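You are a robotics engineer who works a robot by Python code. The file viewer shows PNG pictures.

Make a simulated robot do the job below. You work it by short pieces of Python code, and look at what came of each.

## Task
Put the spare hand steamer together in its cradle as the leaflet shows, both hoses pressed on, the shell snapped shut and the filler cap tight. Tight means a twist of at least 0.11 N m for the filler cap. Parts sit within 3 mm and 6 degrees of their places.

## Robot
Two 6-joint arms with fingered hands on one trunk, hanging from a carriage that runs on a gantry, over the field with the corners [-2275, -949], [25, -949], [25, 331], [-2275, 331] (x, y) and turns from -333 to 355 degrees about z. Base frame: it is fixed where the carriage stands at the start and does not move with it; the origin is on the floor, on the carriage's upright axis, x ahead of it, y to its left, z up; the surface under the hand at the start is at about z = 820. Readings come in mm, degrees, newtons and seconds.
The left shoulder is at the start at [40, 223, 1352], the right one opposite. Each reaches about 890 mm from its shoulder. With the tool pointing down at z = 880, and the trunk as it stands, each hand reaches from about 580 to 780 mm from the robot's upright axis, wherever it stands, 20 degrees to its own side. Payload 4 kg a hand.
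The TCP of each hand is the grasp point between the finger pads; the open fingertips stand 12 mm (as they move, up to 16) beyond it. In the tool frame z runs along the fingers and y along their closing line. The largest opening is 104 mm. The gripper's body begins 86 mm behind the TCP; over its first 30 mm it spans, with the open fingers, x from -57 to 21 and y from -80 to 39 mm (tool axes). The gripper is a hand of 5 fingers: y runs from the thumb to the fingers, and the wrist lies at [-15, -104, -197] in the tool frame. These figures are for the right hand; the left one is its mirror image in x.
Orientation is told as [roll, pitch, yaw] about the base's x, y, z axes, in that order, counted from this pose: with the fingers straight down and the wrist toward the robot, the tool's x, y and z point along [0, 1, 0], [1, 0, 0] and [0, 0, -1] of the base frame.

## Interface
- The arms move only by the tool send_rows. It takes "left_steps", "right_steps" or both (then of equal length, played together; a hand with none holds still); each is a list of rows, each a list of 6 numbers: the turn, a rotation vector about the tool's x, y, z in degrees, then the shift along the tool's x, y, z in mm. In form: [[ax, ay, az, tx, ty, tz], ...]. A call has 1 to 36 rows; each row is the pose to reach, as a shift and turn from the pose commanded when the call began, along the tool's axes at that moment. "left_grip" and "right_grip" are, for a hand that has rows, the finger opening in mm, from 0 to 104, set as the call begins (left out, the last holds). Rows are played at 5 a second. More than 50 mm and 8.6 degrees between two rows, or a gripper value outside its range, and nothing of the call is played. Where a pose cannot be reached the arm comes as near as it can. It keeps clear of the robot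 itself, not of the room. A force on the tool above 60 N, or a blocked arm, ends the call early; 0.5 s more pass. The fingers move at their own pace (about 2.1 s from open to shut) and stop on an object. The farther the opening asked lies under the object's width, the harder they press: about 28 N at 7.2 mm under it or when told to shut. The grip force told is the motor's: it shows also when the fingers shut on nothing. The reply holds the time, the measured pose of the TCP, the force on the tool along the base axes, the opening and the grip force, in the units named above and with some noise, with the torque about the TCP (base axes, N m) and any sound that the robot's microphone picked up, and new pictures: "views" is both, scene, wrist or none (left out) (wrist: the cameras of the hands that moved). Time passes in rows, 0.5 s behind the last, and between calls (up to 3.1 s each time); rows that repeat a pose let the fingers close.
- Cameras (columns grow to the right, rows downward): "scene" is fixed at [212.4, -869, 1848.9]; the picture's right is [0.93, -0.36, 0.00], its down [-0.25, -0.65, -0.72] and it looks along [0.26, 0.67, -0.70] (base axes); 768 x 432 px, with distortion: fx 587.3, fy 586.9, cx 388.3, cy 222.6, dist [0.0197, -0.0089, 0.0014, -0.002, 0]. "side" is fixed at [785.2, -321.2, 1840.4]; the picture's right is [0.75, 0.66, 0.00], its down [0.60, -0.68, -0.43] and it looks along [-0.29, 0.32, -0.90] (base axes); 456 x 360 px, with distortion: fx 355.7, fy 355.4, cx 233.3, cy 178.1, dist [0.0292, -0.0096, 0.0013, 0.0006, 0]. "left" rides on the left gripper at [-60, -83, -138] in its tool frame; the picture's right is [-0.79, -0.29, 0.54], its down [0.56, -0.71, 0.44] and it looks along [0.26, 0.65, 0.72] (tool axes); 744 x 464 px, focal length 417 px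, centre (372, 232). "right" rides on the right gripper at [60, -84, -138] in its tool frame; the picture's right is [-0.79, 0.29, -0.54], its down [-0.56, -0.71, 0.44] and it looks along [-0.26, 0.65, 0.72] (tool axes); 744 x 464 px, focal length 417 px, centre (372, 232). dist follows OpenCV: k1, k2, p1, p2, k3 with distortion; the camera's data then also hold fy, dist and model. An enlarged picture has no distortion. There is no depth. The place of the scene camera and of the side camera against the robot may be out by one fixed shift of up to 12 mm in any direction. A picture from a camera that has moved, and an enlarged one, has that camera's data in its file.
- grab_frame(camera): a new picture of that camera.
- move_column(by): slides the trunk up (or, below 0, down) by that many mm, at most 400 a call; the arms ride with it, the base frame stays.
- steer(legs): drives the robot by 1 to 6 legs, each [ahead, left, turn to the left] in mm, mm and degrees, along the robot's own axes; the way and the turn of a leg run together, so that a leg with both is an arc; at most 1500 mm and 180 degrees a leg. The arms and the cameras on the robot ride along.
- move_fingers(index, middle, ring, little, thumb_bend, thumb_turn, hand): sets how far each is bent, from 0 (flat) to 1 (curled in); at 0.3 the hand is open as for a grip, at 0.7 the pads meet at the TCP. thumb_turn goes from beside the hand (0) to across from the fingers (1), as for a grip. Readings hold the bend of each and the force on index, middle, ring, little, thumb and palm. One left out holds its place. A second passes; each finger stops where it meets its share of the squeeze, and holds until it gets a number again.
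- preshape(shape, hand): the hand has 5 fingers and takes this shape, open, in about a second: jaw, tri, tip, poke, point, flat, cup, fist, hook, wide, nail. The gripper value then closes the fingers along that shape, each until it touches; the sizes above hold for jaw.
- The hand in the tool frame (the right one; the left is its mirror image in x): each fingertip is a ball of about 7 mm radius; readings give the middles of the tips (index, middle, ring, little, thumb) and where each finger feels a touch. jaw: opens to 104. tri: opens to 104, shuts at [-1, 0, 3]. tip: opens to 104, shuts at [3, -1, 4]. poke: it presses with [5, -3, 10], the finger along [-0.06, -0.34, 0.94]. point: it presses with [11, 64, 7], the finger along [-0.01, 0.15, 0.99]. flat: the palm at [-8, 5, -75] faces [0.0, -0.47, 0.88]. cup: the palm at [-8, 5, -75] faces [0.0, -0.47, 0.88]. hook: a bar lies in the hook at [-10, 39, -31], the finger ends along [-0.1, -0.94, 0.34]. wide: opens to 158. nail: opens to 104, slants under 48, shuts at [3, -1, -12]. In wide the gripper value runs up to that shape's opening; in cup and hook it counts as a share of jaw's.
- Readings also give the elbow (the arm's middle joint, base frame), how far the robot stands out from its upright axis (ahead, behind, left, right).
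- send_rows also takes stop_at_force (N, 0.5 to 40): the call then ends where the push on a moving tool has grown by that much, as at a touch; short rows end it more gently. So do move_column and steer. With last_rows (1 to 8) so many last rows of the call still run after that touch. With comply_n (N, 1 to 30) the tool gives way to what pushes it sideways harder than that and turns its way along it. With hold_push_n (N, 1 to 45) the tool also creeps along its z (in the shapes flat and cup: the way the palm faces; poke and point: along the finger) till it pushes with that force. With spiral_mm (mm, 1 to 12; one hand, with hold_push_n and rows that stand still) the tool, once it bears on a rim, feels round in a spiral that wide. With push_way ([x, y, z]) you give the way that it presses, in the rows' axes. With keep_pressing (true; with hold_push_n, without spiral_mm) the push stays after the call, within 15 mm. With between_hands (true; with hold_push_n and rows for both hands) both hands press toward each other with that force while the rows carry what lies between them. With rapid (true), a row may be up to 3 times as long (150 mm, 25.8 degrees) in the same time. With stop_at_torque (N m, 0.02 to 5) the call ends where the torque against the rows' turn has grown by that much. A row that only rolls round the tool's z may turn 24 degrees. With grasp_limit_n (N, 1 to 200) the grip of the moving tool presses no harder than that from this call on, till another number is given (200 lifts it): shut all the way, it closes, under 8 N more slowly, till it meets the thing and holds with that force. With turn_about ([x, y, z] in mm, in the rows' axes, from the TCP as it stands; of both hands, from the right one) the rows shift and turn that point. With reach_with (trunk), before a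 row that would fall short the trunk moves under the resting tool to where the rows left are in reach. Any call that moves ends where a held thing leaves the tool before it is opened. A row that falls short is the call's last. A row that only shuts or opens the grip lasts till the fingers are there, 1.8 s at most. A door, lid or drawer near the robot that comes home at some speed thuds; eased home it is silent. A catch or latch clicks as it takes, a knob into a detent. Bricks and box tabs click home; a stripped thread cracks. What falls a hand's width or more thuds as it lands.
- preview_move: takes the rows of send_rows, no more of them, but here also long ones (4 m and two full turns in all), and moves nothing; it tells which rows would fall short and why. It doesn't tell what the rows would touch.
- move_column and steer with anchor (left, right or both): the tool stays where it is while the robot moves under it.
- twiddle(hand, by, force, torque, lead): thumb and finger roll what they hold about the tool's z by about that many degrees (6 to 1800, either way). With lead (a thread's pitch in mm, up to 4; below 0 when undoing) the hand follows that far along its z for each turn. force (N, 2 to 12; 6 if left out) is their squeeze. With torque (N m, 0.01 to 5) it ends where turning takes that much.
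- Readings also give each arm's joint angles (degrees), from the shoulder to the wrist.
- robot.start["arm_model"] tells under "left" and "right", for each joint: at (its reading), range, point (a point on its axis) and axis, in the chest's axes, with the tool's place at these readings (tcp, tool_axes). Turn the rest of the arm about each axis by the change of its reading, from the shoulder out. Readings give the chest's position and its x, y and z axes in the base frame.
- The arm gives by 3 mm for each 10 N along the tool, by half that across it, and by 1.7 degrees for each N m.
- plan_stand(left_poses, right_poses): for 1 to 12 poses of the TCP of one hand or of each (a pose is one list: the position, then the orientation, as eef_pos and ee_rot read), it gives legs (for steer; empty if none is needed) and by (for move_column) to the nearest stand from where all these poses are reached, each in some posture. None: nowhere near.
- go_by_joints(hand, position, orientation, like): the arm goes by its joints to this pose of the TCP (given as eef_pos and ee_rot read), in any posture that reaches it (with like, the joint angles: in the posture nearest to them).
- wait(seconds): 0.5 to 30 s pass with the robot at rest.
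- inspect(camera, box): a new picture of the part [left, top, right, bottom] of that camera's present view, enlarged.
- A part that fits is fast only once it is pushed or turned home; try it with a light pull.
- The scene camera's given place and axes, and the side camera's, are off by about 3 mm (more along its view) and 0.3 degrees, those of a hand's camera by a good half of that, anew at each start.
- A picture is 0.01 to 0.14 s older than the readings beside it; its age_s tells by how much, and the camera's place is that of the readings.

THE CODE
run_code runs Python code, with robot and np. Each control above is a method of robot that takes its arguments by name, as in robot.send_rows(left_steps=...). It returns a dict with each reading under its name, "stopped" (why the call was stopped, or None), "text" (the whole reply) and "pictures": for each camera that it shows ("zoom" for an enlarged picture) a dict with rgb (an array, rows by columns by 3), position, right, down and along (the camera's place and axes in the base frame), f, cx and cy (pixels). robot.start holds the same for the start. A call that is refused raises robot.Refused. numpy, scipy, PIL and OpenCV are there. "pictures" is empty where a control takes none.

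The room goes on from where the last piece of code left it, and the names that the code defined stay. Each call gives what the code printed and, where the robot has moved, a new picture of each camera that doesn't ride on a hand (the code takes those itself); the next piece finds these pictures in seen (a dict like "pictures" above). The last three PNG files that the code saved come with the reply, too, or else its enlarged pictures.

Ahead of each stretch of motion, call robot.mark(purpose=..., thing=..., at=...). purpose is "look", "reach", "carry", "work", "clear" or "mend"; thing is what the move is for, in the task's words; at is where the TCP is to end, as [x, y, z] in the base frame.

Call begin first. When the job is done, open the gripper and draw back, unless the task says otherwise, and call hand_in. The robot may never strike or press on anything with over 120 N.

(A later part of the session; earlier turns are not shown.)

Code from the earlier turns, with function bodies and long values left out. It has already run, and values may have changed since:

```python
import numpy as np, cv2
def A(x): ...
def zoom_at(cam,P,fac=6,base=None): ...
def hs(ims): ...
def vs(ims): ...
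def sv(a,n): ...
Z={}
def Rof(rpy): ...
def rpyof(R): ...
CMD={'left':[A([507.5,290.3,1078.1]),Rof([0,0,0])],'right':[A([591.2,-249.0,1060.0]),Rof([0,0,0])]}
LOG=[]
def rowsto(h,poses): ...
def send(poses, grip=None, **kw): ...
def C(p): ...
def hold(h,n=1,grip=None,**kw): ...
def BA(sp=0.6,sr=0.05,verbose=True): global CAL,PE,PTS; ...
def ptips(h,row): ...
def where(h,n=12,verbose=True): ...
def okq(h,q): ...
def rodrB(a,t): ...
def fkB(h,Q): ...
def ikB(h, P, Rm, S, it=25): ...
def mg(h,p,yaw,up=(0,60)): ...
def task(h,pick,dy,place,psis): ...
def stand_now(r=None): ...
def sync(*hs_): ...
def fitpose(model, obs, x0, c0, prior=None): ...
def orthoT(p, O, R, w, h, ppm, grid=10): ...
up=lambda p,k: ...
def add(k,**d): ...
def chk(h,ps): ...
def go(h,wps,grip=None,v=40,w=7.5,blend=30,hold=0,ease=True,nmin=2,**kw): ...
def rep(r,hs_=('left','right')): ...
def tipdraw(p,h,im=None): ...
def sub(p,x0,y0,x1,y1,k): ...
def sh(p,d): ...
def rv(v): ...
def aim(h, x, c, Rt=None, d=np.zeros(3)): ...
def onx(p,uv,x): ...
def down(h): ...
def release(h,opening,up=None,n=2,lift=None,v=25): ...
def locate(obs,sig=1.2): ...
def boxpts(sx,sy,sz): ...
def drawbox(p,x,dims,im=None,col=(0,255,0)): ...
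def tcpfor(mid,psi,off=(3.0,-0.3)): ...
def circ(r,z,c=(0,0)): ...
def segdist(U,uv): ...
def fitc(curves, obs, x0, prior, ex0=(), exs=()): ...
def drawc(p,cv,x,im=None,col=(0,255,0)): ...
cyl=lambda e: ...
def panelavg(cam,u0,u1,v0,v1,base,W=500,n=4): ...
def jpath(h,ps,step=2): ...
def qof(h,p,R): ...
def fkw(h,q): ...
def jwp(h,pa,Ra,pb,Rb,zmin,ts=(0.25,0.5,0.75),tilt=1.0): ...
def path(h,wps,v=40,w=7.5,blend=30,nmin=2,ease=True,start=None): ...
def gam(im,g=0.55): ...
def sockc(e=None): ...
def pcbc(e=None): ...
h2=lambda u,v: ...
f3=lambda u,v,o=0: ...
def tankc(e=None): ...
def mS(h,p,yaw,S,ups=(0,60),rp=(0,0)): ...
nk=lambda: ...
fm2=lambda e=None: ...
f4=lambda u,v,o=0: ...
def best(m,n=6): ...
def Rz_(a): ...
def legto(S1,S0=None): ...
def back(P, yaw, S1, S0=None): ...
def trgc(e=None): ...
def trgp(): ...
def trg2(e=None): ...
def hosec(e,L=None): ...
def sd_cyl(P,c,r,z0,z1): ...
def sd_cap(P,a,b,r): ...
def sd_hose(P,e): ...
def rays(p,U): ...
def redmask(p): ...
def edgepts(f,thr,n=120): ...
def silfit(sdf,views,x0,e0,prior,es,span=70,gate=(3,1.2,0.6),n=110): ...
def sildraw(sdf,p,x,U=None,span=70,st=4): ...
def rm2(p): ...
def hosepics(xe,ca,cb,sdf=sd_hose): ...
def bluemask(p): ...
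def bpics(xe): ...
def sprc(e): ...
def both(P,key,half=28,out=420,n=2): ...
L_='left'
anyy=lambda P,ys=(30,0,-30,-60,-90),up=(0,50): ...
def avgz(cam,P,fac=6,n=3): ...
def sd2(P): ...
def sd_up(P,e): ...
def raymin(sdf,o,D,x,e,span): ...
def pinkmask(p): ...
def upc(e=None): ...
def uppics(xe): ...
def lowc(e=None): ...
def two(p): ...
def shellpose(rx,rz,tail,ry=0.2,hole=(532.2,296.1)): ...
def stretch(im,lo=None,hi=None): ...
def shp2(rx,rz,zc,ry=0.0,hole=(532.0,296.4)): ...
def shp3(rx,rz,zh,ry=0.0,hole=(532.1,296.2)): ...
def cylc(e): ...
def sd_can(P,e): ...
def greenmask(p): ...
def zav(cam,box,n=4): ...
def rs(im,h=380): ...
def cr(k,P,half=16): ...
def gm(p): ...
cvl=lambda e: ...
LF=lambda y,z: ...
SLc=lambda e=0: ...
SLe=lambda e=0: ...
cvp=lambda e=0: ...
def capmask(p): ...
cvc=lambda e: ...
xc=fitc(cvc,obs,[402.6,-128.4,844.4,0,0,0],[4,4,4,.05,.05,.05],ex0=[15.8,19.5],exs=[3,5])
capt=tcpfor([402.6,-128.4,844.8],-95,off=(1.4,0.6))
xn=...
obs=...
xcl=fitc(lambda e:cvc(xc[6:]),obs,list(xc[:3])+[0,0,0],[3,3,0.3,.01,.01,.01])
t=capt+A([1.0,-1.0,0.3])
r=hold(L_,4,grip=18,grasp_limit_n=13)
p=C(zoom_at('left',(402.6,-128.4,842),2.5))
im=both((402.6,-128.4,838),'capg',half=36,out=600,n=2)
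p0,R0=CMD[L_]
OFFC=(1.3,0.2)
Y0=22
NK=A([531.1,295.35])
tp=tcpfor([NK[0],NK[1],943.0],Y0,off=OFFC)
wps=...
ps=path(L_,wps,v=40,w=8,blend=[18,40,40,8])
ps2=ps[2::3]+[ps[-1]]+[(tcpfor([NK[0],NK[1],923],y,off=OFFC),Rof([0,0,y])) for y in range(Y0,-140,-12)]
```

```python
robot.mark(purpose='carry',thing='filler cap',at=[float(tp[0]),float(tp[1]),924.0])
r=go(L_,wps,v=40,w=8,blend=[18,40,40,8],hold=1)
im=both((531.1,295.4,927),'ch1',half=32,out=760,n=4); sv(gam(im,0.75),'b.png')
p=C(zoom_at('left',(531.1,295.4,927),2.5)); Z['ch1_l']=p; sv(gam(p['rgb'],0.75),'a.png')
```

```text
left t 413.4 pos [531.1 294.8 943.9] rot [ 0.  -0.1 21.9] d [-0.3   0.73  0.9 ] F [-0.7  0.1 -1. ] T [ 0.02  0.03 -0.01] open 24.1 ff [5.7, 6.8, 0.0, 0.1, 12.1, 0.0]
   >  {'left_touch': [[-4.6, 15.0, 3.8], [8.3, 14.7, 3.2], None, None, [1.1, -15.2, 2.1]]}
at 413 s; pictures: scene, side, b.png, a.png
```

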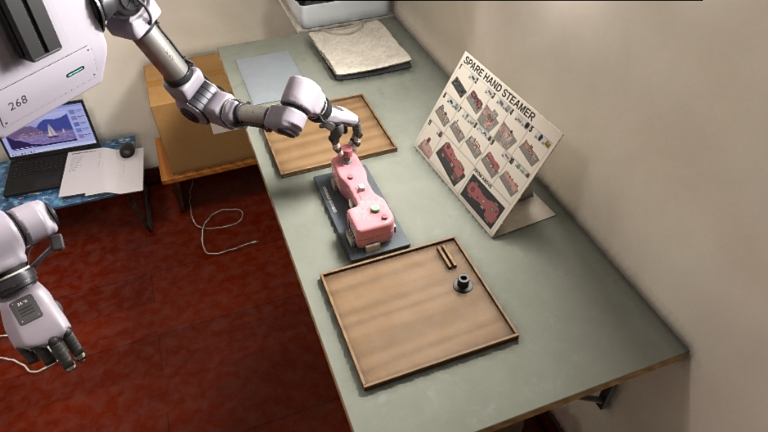

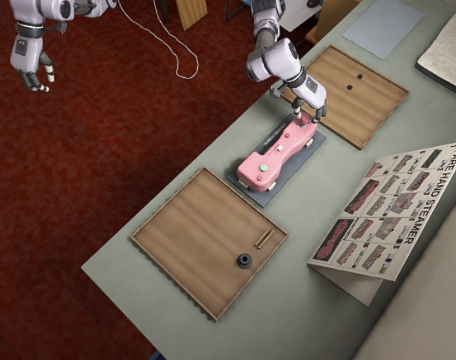

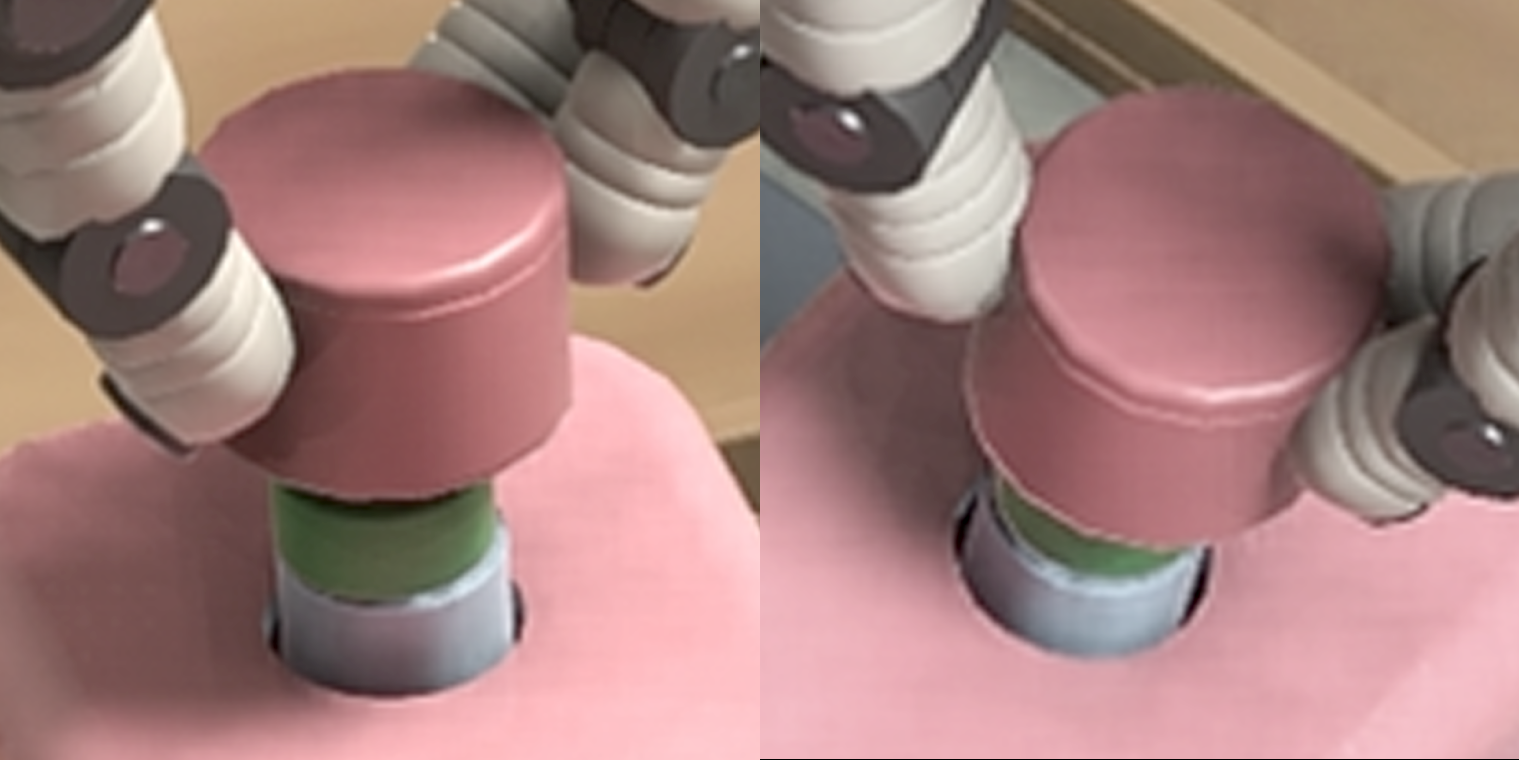

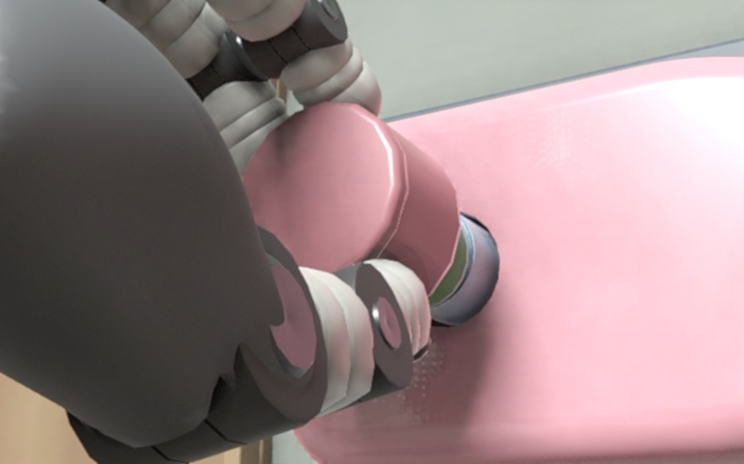

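```python
a,b=Z['ch1_scene'],Z['ch1_side']; CE=xc[6:].copy(); cvcap=lambda e=0:cvc(CE)
obs=[(a,'top',[(198,152),(220,121),(270,90),(330,73),(400,68),(465,80),(520,106),(552,140),(567,185)]),(a,'bot',[(224,443),(265,474),(320,494),(385,499),(450,492),(505,469),(548,436),(569,402)]),
     (b,'top',[(272,178),(300,135),(355,100),(410,87),(470,92),(530,115),(585,158),(618,200)]),(b,'bot',[(212,345),(211,400),(228,447),(270,495),(335,531),(420,546),(485,532),(535,502)])]
xk=fitc(cvcap,obs,[531,295.4,946,0,0,0],[5,5,5,6,6,0.05])
print('bottom',xk[:3]+rv(xk[3:6])@A([0,0,-CE[1]]))
sv(hs([drawc(p,{'n':circ(9.94,0)},xn,drawc(p,cvcap(),xk,gam(p['rgb'],0.7).astype('uint8').copy()),(255,255,0)) for p in(a,b)]),'a.png')
```

```text
fit [532.56 296.44 946.71   1.65   1.84   0.  ] res [-0.1, -0.1, -0.0, 0.0, -0.1, -0.0, -0.0, 0.2, 0.1, 0.2, 0.0, -0.1, 0.1, 0.0, 0.2, 0.2, 0.1, 0.4, 0.1, 0.0, -0.0, 0.1, 0.3, 0.5, 0.2, 0.2, 0.1, -0.0, 0.0, 0.1, -0.0, 0.1, 0.1]
bottom [531.88 297.05 925.46]
at 413 s; pictures: a.png
```

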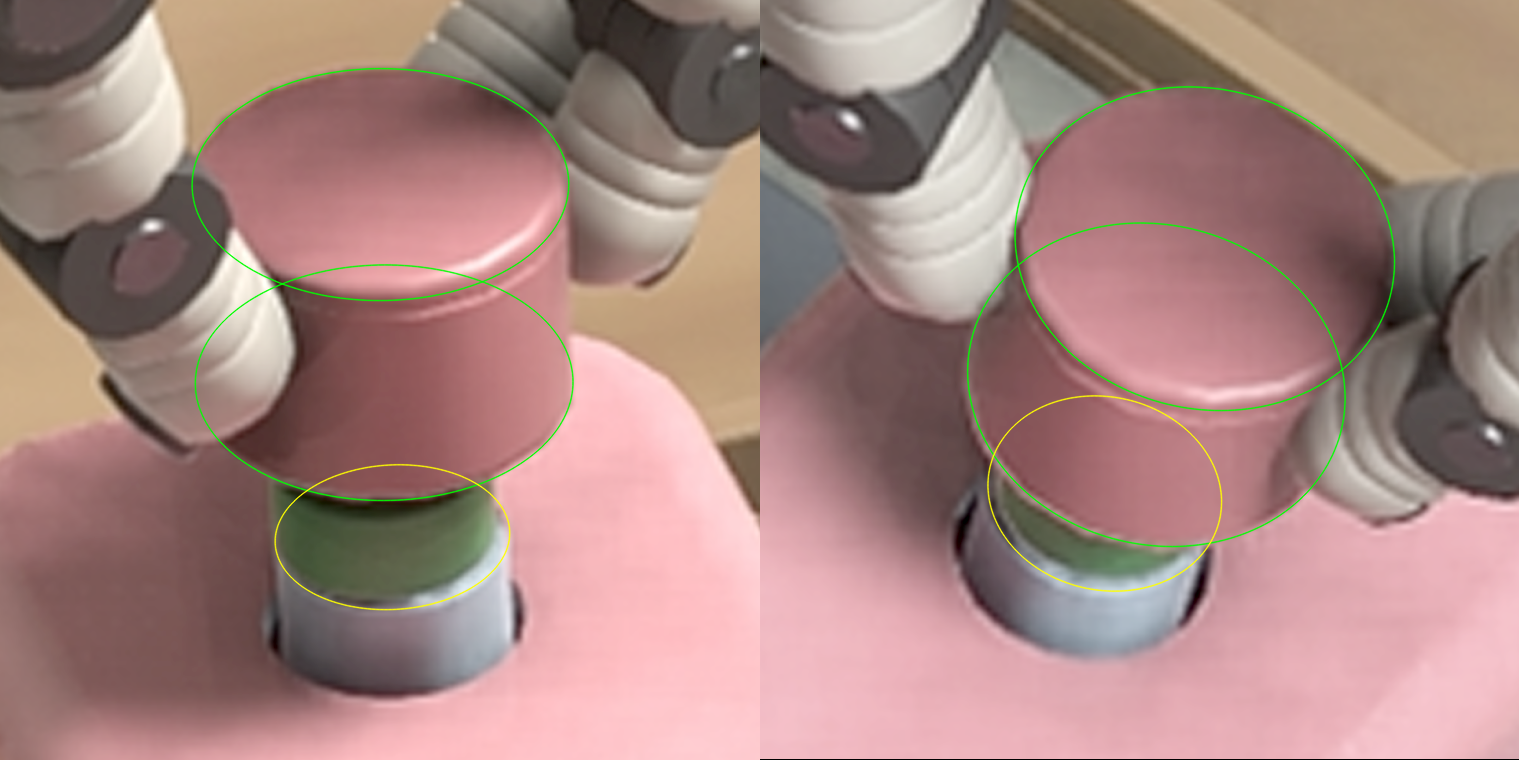

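```python
x_=xk.copy(); x_[3:5]*=0.9; x_[5]=0
tp2,tR2=aim(L_,x_,(531.0,295.45,xk[2]-4.0)); print(tp2-CMD[L_][0],rpyof(tR2))
r=go(L_,[(tp2,tR2)],v=2.5,w=1.5,ease=False,hold=1)
im=both((531.1,295.4,925),'ch2',half=32,out=760,n=4)
a,b=Z['ch2_scene'],Z['ch2_side']; x_=A([531.0,295.45,xk[2]-4.0,0,0,0])
sv(vs([gam(im,0.75)[:758,:1518],hs([drawc(p,cvcap(),x_,gam(p['rgb'],0.7).astype('uint8').copy()) for p in(a,b)])[:758,:1518]]),'a.png')
```

```text
[-1.46 -1.08 -3.97] [-2.   -0.98 22.02]
left t 414.3 pos [529.6 294.  938.5] rot [-1.7 -0.8 21.9] d [-0.34  1.01 -0.53] F [0.1 0.5 0. ] T [ 0.01 -0.01  0.01] open 23.7 ff [5.8, 6.7, 0.0, 0.1, 11.9, 0.0]
   >  {'left_touch': [[-5.3, 14.8, 4.1], [9.2, 14.2, 4.0], None, None, [1.1, -15.8, 2.3]]}
at 414 s; pictures: scene, side, a.png
```

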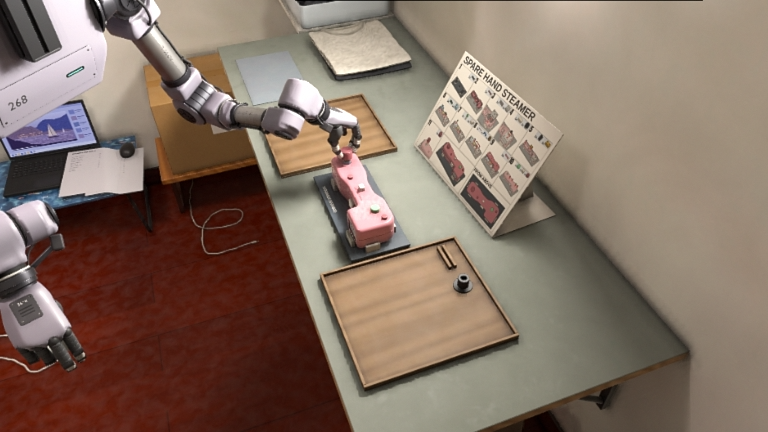

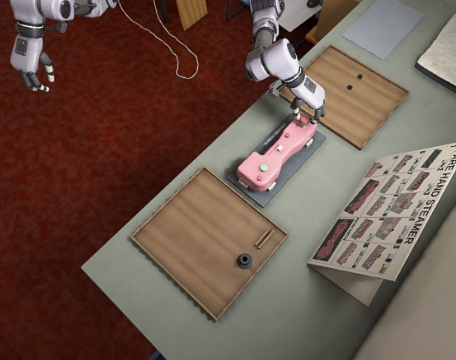

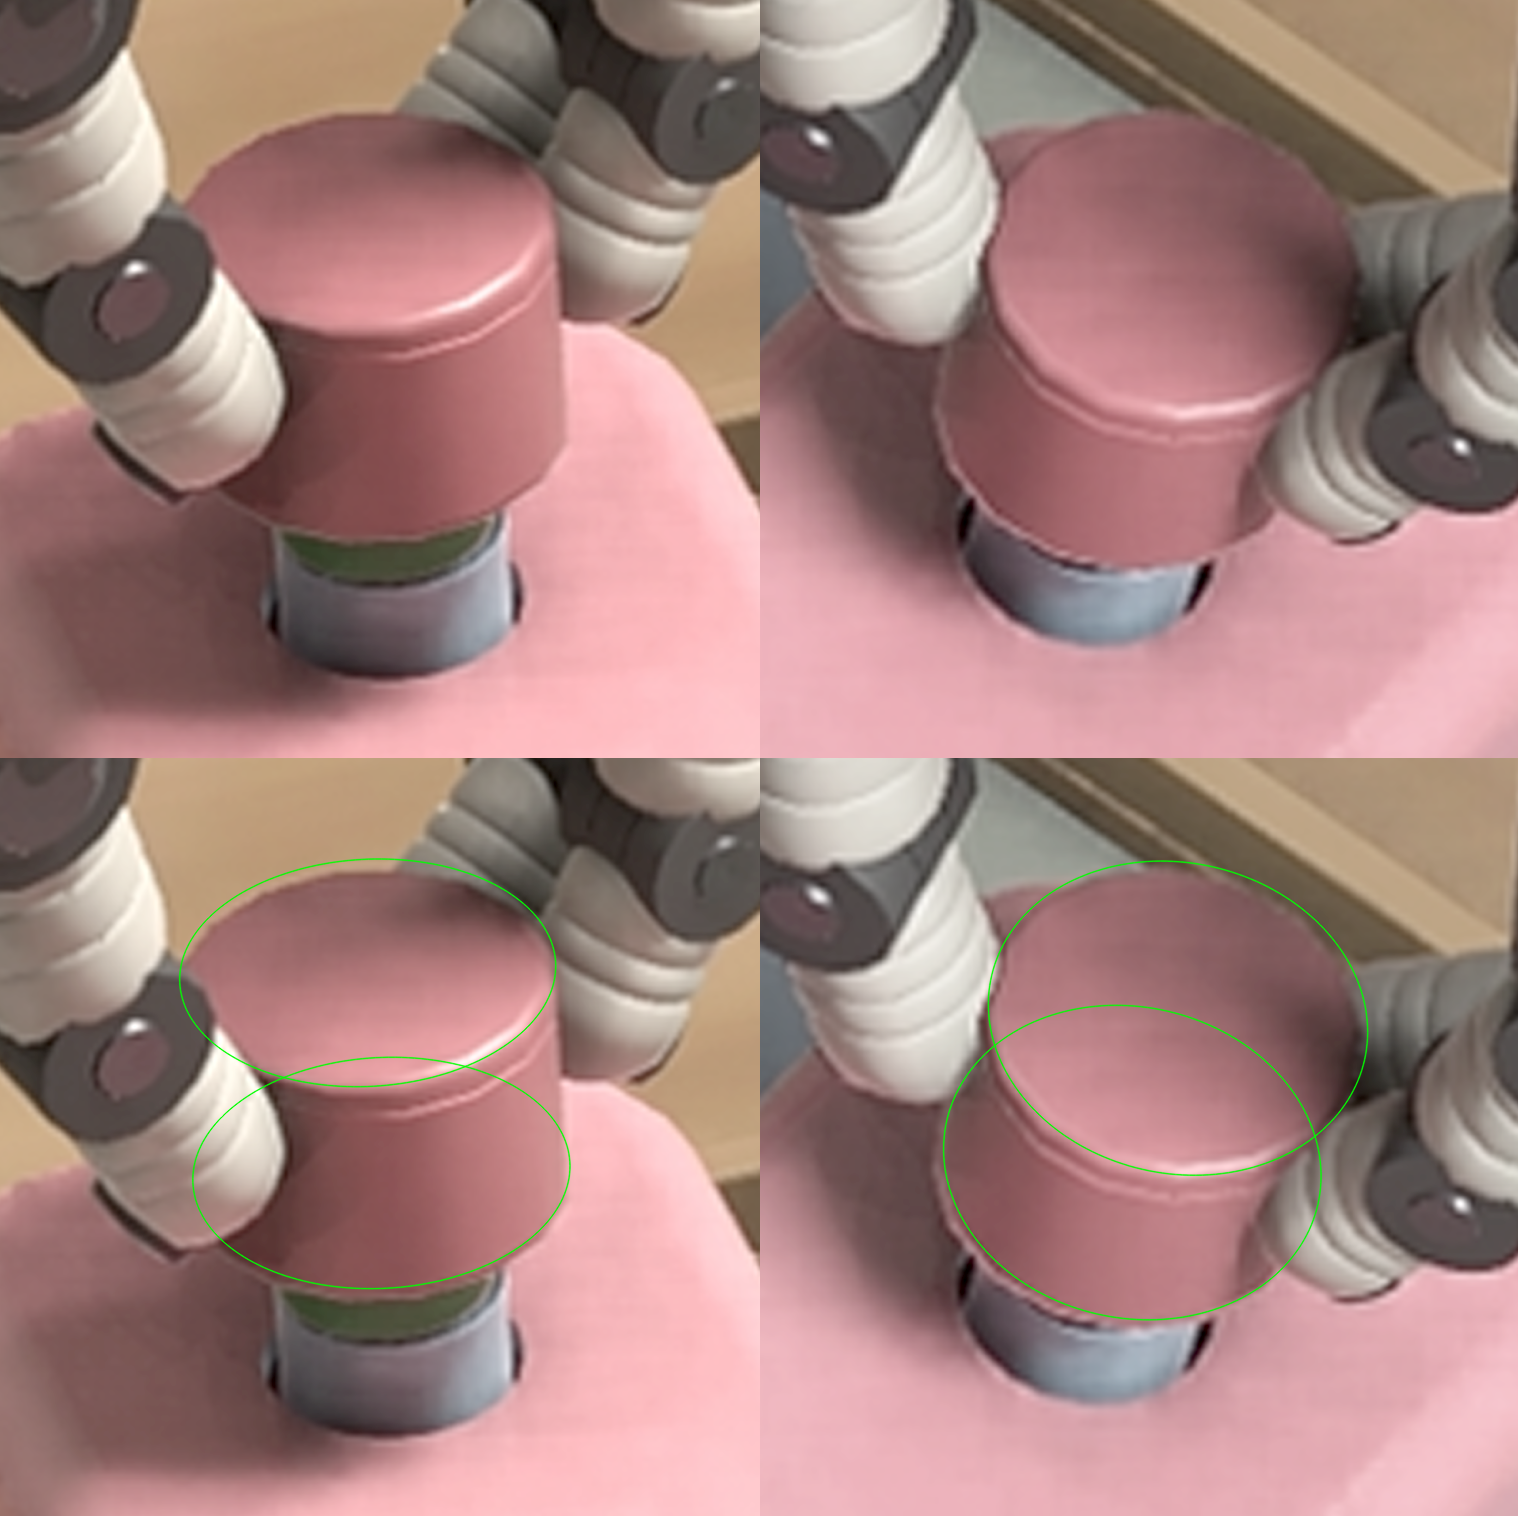

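```python
obs=[(a,'top',[(187,200),(210,168),(260,136),(320,117),(390,113),(455,124),(508,148),(540,180),(555,222)]),(a,'bot',[(219,493),(262,521),(318,538),(380,540),(445,531),(500,508),(545,474),(566,440)]),
     (b,'top',[(243,205),(270,162),(325,126),(380,112),(440,116),(500,139),(553,181),(586,222)]),(b,'bot',[(180,372),(179,425),(197,472),(240,519),(305,554),(390,568),(455,553),(505,523)])]
xk2=fitc(cvcap,obs,[531,295.4,942,0,0,0],[5,5,5,6,6,0.05]); mid=xk2[:3]+rv(xk2[3:6])@A([0,0,-15]); print('lower centre',mid)
dd=np.clip(A([531.05,295.35])-mid[:2],-0.8,0.8)*0.8; print(dd)
p0,R0=CMD[L_]; t=p0+A([dd[0],dd[1],0])
ps=[(t+A([0,0,-d]),R0) for d in (1.2,3.2,5.6,8,10.4,12.4,14.2,15.8,17.2,18.6,20,21)]
r=send({L_:ps+[ps[-1]]},stop_at_force=3.5); print(CMD[L_][0]-p0)
im=both((531.1,295.4,915),'ch3',half=32,out=760,n=3); sv(gam(im,0.75),'b.png')
```

```text
fit [531.17 295.42 941.52  -0.49   1.82  -0.  ] res [-0.1, -0.1, -0.1, -0.2, -0.2, -0.1, -0.0, 0.2, 0.3, -0.0, -0.1, -0.1, 0.1, 0.1, 0.3, 0.2, -0.2, 0.5, 0.3, 0.2, 0.1, 0.1, 0.3, 0.5, 0.2, 0.2, -0.0, -0.1, -0.0, 0.1, 0.1, 0.2, 0.2]
lower centre [530.69 295.29 926.53]
[0.28 0.04]
left t 416.4 pos [530.1 294.8 927.8] rot [-1.7 -0.8 21.9] d [ 0.19 -0.08 -0.61] F [ 1.2 -0.5 -2. ] T [ 0.03 -0.03  0.01] open 23.6 ff [6.0, 7.2, 0.1, 0.0, 12.2, 0.0]
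   > stopped in row 8 (left hand): the force on the tool changed by as much as was asked; the commanded pose now lies on the row's line, as far along as the tool got {'left_touch': [[-5.3, 14.4, 3.1], [9.6, 14.3, 4.6], None, None, [1.7, -15.7, 2.1]]}
[ -0.03   1.9  -10.62]
at 416 s; pictures: scene, side, b.png
```

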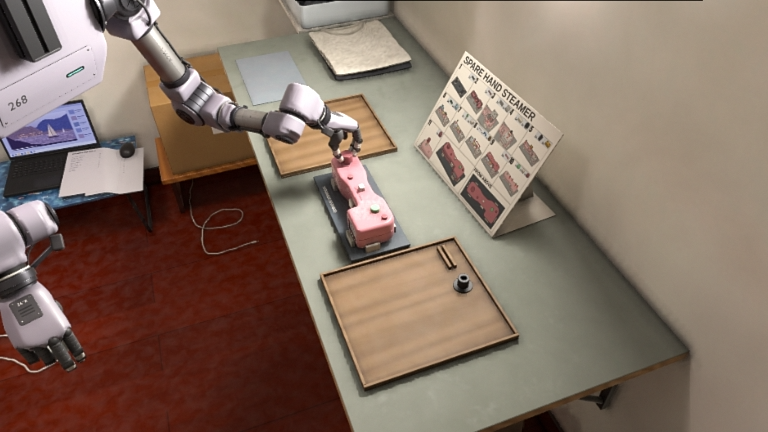

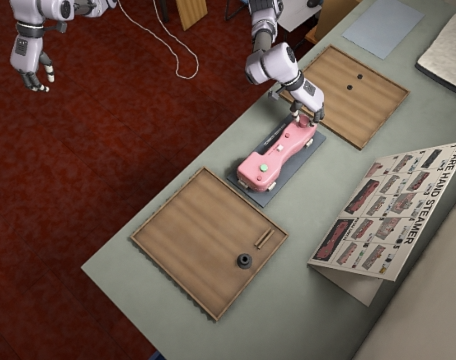

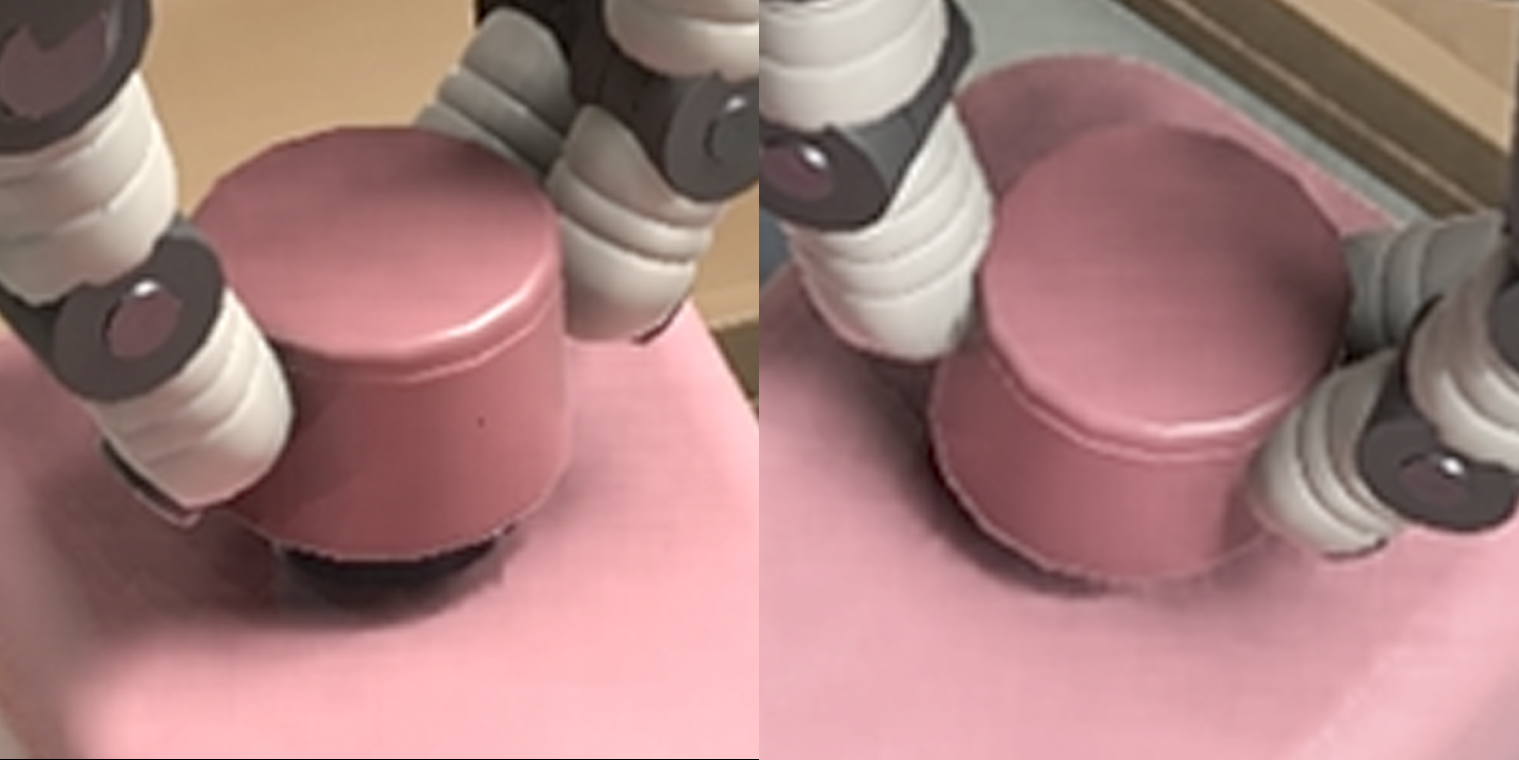

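```python
a,b=Z['ch3_scene'],Z['ch3_side']
obs=[(a,'top',[(192,218),(218,181),(266,149),(326,130),(395,126),(460,137),(512,161),(544,194),(559,240)]),(a,'bot',[(226,508),(268,538),(322,556),(385,559),(450,549),(505,526),(550,492),(571,456)]),
     (b,'top',[(237,222),(264,178),(318,140),(375,124),(435,128),(494,152),(547,196),(580,240)]),(b,'bot',[(173,390),(173,440),(190,487),(234,534),(298,570),(383,585),(448,570),(498,540)])]
xk3=fitc(cvcap,obs,[531,295.4,931,0,0,0],[5,5,5,6,6,0.05]); print('bottom',xk3[:3]+rv(xk3[3:6])@A([0,0,-CE[1]]))
sv(hs([drawc(p,cvcap(),xk3,gam(p['rgb'],0.7).astype('uint8').copy()) for p in(a,b)]),'a.png')
sync(L_); print(CMD[L_][0],rpyof(CMD[L_][1])); print(LOG[-1][1][:1500])
```

```text
fit [531.31 294.37 930.44   0.85   1.61  -0.  ] res [-0.1, -0.1, -0.2, -0.2, -0.2, -0.2, -0.1, 0.2, 0.4, 0.1, -0.1, -0.2, -0.0, 0.1, 0.2, 0.0, -0.2, 0.7, 0.4, 0.1, -0.2, -0.2, 0.1, 0.4, 0.2, 0.1, -0.1, -0.3, -0.1, -0.0, -0.2, 0.0, 0.0]
bottom [530.71 294.69 909.18]
where left [530.24 293.03 928.13] [-1.94 -1.01 21.96] was [529.91 294.88 928.41] read [530.1 294.8 927.8] rms 0.27 tips [[-7.0, 18.2, 4.1], [10.0, 18.1, 4.0], [0.0, -19.9, 1.9]]
[530.24 293.03 928.13] [-1.94 -1.01 21.96]
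time_s: 416.4
left_eef_pos: [530.1, 294.8, 927.8]
left_ee_rot: [-1.7, -0.8, 21.9]
left_contact_force: [1.2, -0.5, -2.0]
left_torque: [0.03, -0.03, 0.01]
left_opening: 23.6
left_grasp_force: 12.9
left_shape: tri
left_bend: [0.62, 0.61, 1.0, 1.0, 0.6, 1.0]
left_finger forces: [6.0, 7.2, 0.1, 0.0, 12.2, 0.0]
left_fingertips: [[-7.3, 17.7, 3.4], [10.4, 17.7, 3.9], [27.1, -5.2, -65.7], [42.6, -6.9, -69.5], [-0.3, -20.1, 2.4]]
left_touch: [[-5.3, 14.4, 3.1], [9.6, 14.3, 4.6], -, -, [1.7, -15.7, 2.1]]
left_joint angles: [-2.9, 19.8, 0.0, 107.2, -16.2, -91.9, 73.3]
left_elbow: [206.3, 485.1, 1042.3]
right_eef_pos: [-94.2, -150.7, 1002.6]
right_ee_rot: [0.0, 0.0, -70.8]
right_contact_force: [0.5, -0.3, -1.4]
right_torque: [-0.03, 0.0, 0.0]
right_opening: 23.0
right_grasp_force: 0.0
right_shape: tri
right_bend: [0.62, 0.62, 0.95, 0.96, 0.61, 1.0]
right_finger forces: [0.0, 0.1, 0.0, 0.1, 0.0, 0.1]
right_fingertips: [[7.1, 17.1, 4.4], [-10.0, 17.6, 2.9], [-26.4, -8.5, -55.8], [-42.1, -10.1, -62.1], [-0.2, -18.4, 1.5]]
right_joint angles: [-12.7, -3.5, 0.0, 140.4, -14.7, -91.9, 13.8]
right_elbow: [-247.2, 184.0, 1024.5]
left joints allow a turn about the tool's z of: [180.0, -40.0]
trunk travel left (down, up): [-541.0, 259.0]
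robot x, y, heading: [-90.1, 306.1, -50.1]
stands out: [450.0, 94.0, 524.0, 366.0]
chest position: [-90.1, 308.7, 1368.0]
chest axes: [[0.6435, -0.7654, 0.0], [0.7654, 0.6435, -0.0001], [0.0001, 0.0, 1.0]]
stopped in row 8 (left hand): the force on the tool changed
at 416 s; pictures: scene, side, a.png
```

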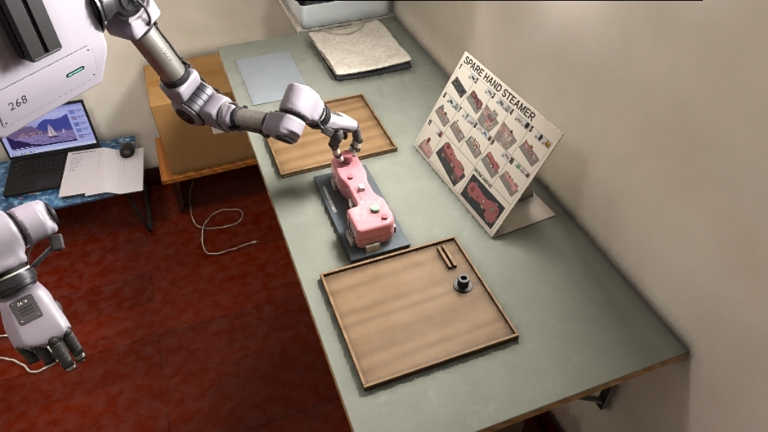

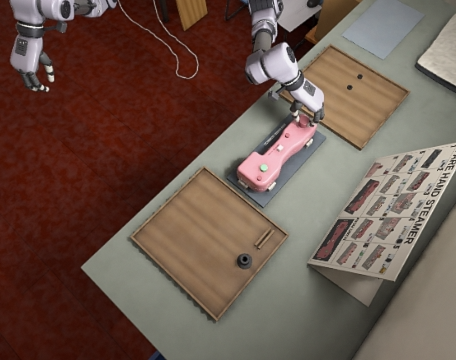

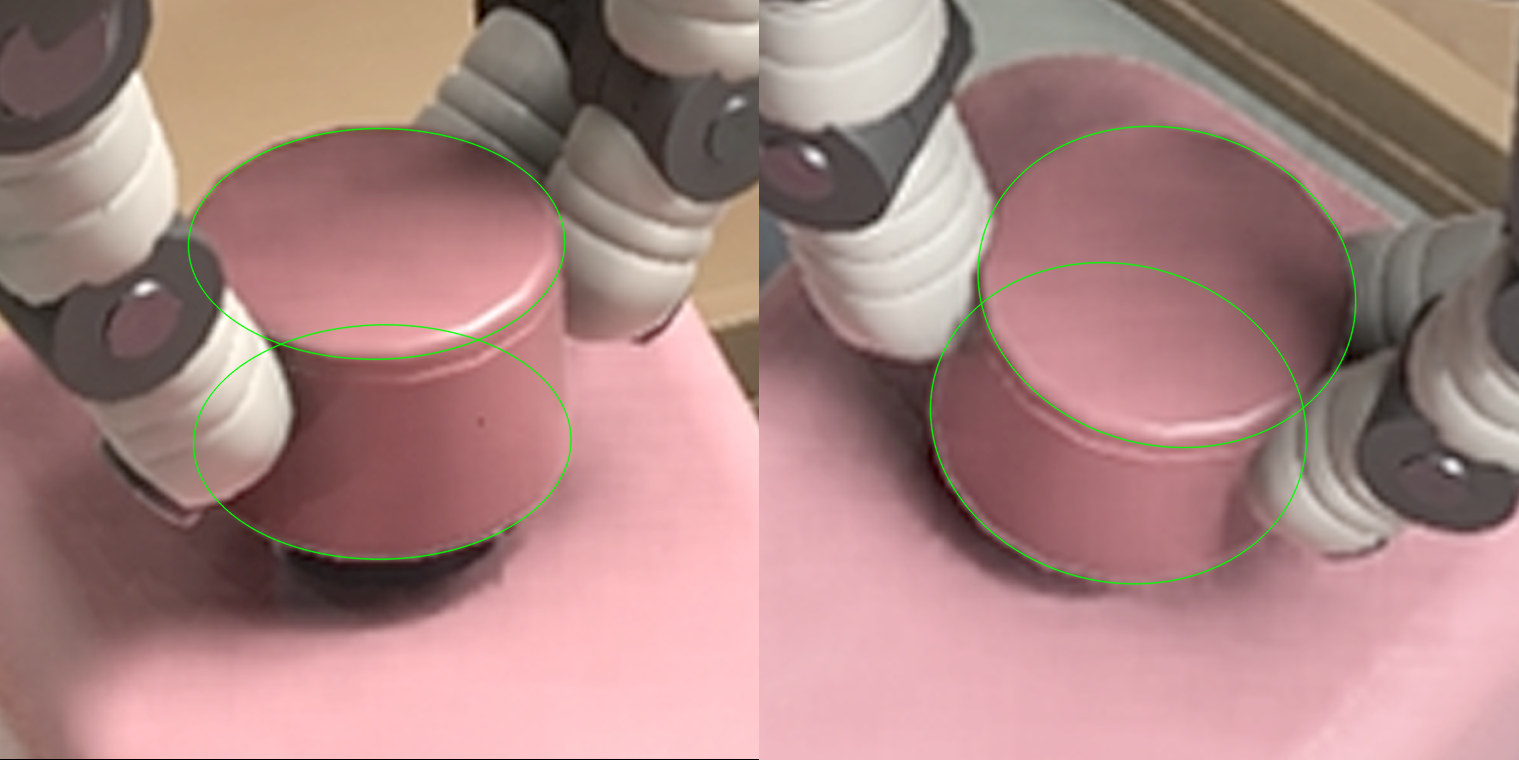

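```python
def turnposes(h,angs,off=OFFC,dz=0.0):
    p0,R0=CMD[h]; c=p0+R0@A([off[0],off[1],0]); return [(c+Rz_(a_)@(p0-c)+A([0,0,dz*a_/360]),Rz_(a_)@R0) for a_ in angs]
robot.mark(purpose='work',thing='filler cap',at=[530.0,295.0,925.0])
angs=-np.cumsum([2,4,6,7.5,7.5,7.5,7.5,7.5,7.5,7.5,6,4]); print(angs[-1])
ps=turnposes(L_,angs); chk(L_,ps)
r=send({L_:ps},hold_push_n=3,push_way=down(L_),stop_at_torque=0.10)
sync(L_); print(CMD[L_][0],rpyof(CMD[L_][1]),r['left_fingertips'])
im=both((531.1,295.4,915),'ct1',half=34,out=700,n=1); sv(gam(im,0.75),'b.png')
```

```text
-74.5
left t 419.2 pos [529.5 294.  926. ] rot [ -1.8  -1.1 -52.3] d [-0.06  0.16  0.33] F [-0.4  1.   1.1] T [-0.01 -0.04 -0.01] open 23.5 ff [5.3, 7.2, 0.1, 0.0, 12.7, 0.1]
   >  {'left_touch': [[-5.0, 12.2, 2.9], [9.9, 12.0, 4.2], None, None, [1.1, -14.4, 2.1]]}
where left [529.46 293.56 924.92] [ -1.92  -1.02 -52.53] was [529.56 293.84 925.67] read [529.5 294.  926. ] rms 0.26 tips [[-6.9, 17.0, 3.8], [10.2, 17.1, 3.7], [-0.8, -20.1, 2.9]]
[529.46 293.56 924.92] [ -1.92  -1.02 -52.53] [[-7.5, 16.7, 3.7], [10.4, 16.7, 4.7], [27.1, -5.2, -65.7], [42.6, -6.9, -69.5], [-1.2, -20.2, 3.1]]
at 419 s; pictures: scene, side, b.png
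```

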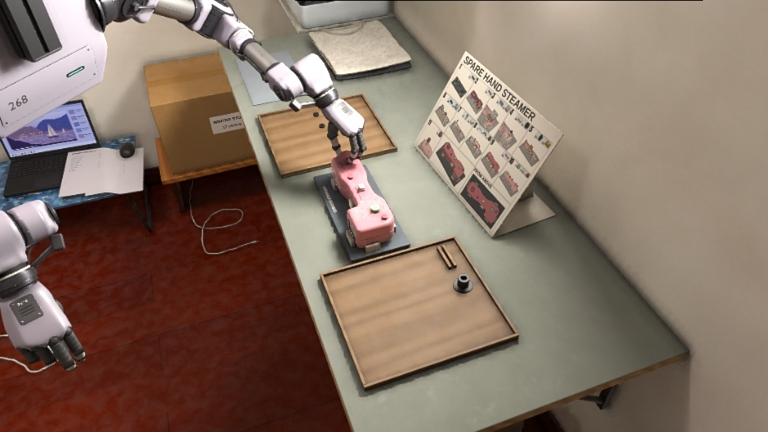

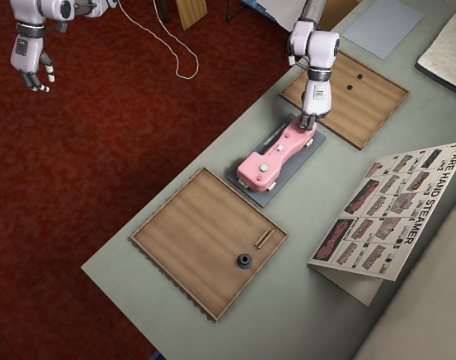

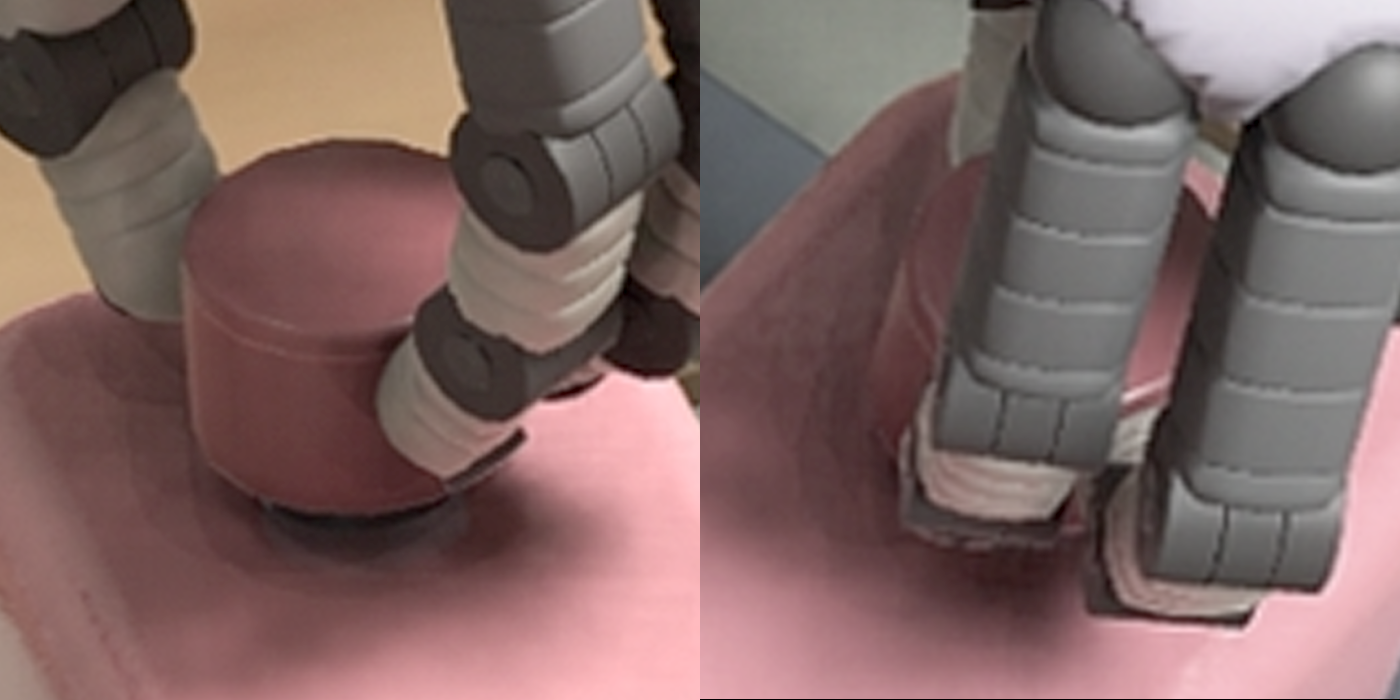

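```python
angs=-np.cumsum([2.5,5,7.5,7.5,7.5,7.5,7.5,7.5,7.5,7.5,6,4]); print(angs[-1])
ps=turnposes(L_,angs,off=(1.2,-0.3)); chk(L_,ps)
r=send({L_:ps},hold_push_n=3,push_way=down(L_),stop_at_torque=0.10)
sync(L_); print(CMD[L_][0],rpyof(CMD[L_][1]),r['left_fingertips'])
im=both((531.1,295.4,915),'ct2',half=34,out=700,n=1); sv(gam(im,0.75),'b.png')
```

```text
-77.5
left t 422.1 pos [528.7 295.  924.1] rot [  -1.6   -1.4 -129.9] d [0.07 0.42 0.33] F [0.4 2.8 1.1] T [0.03 0.   0.05] open 23.8 ff [5.0, 6.9, 0.0, 0.1, 13.4, 0.0]
   >  {'left_touch': [[-4.5, 13.6, 2.9], [8.9, 13.1, 4.2], None, None, [1.7, -16.0, 2.6]]}
where left [529.1  295.24 924.01] [  -1.94   -0.99 -130.06] was [528.63 294.58 923.77] read [528.7 295.  924.1] rms 0.28 tips [[-6.8, 17.1, 4.2], [10.1, 18.0, 4.1], [0.1, -20.1, 3.1]]
[529.1  295.24 924.01] [  -1.94   -0.99 -130.06] [[-7.5, 16.7, 3.7], [10.2, 18.3, 3.5], [27.1, -5.2, -65.7], [42.6, -6.9, -69.5], [-0.3, -20.2, 2.3]]
at 422 s; pictures: scene, side, b.png
```

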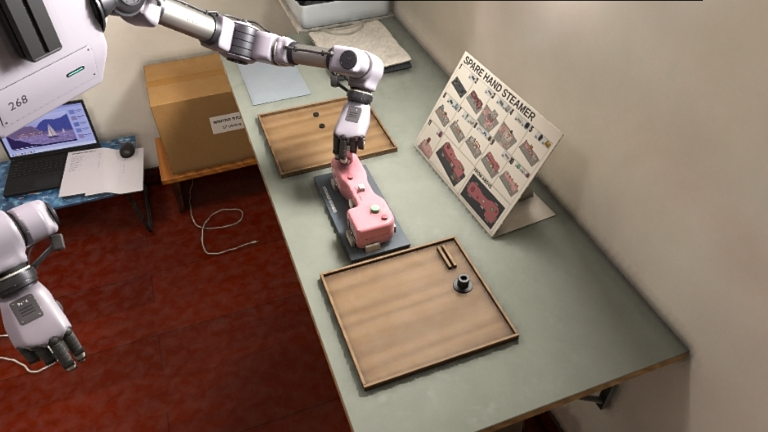

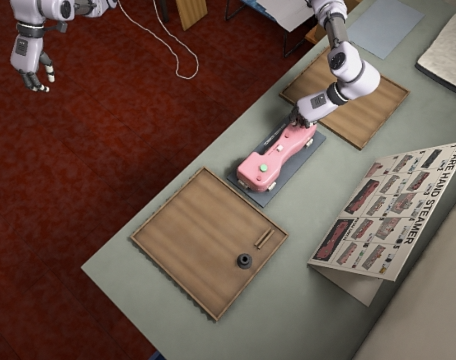

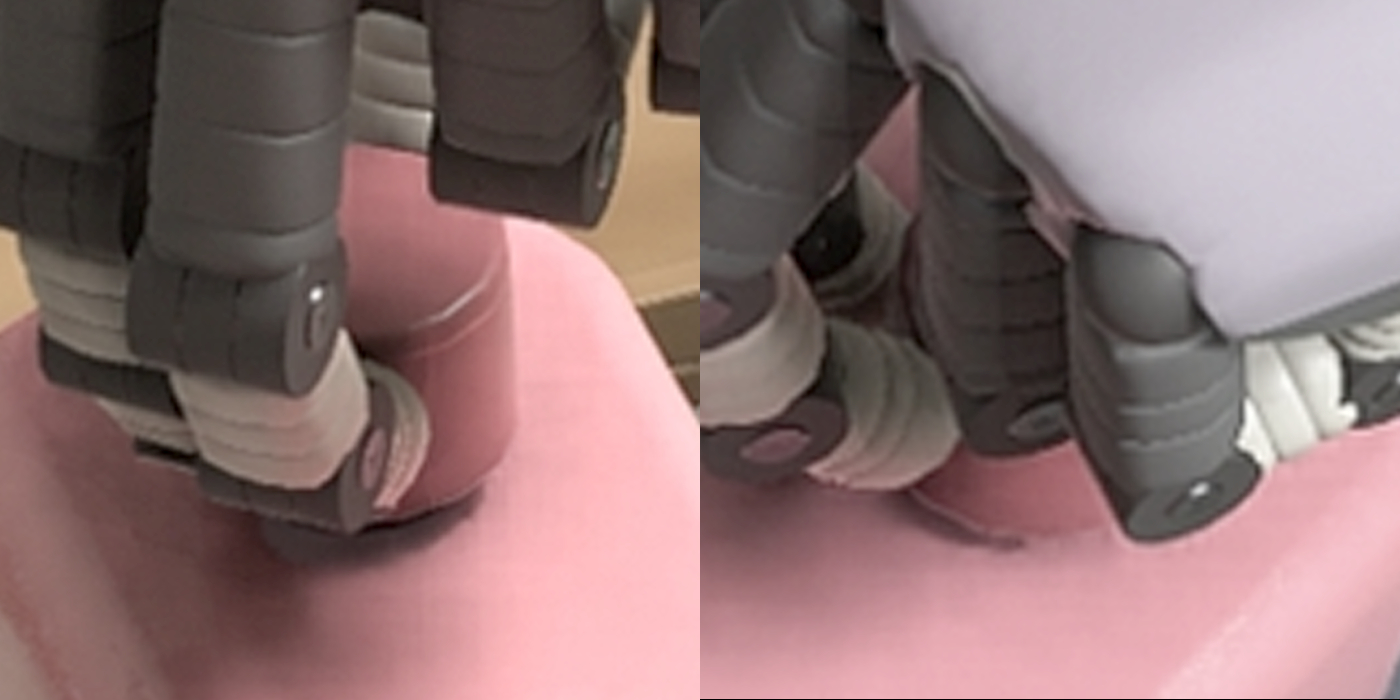

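```python
p0,R0=CMD[L_]
e=A([530.3,293.4,925.8])
robot.mark(purpose='work',thing='filler cap',at=[float(v) for v in e])
q=p0+A([0.3,0.3,0.8])
ps=[(q,R0)]+path(L_,[((530.0,294.6,925.8),[0,0,-54]),(e,[0,0,22])],v=10,w=8.3,blend=0.5,start=(q,R0))
print(len(ps)); chk(L_,ps)
r=send({L_:ps},grip=42)
im=both((531.1,295.4,915),'ct3',half=32,out=760,n=3); sv(gam(im,0.75),'b.png')
```

```text
22
left t 427.9 pos [529.2 293.8 926.3] rot [-0.1  0.1 22.1] d [-1.1  0.4  0.5] F [-0.2 -0.3 -0.3] T [0.03 0.02 0.01] open 42.7 ff [0.1, 0.1, 0.1, 0.0, 0.1, 0.0]
at 428 s; pictures: scene, side, b.png
```

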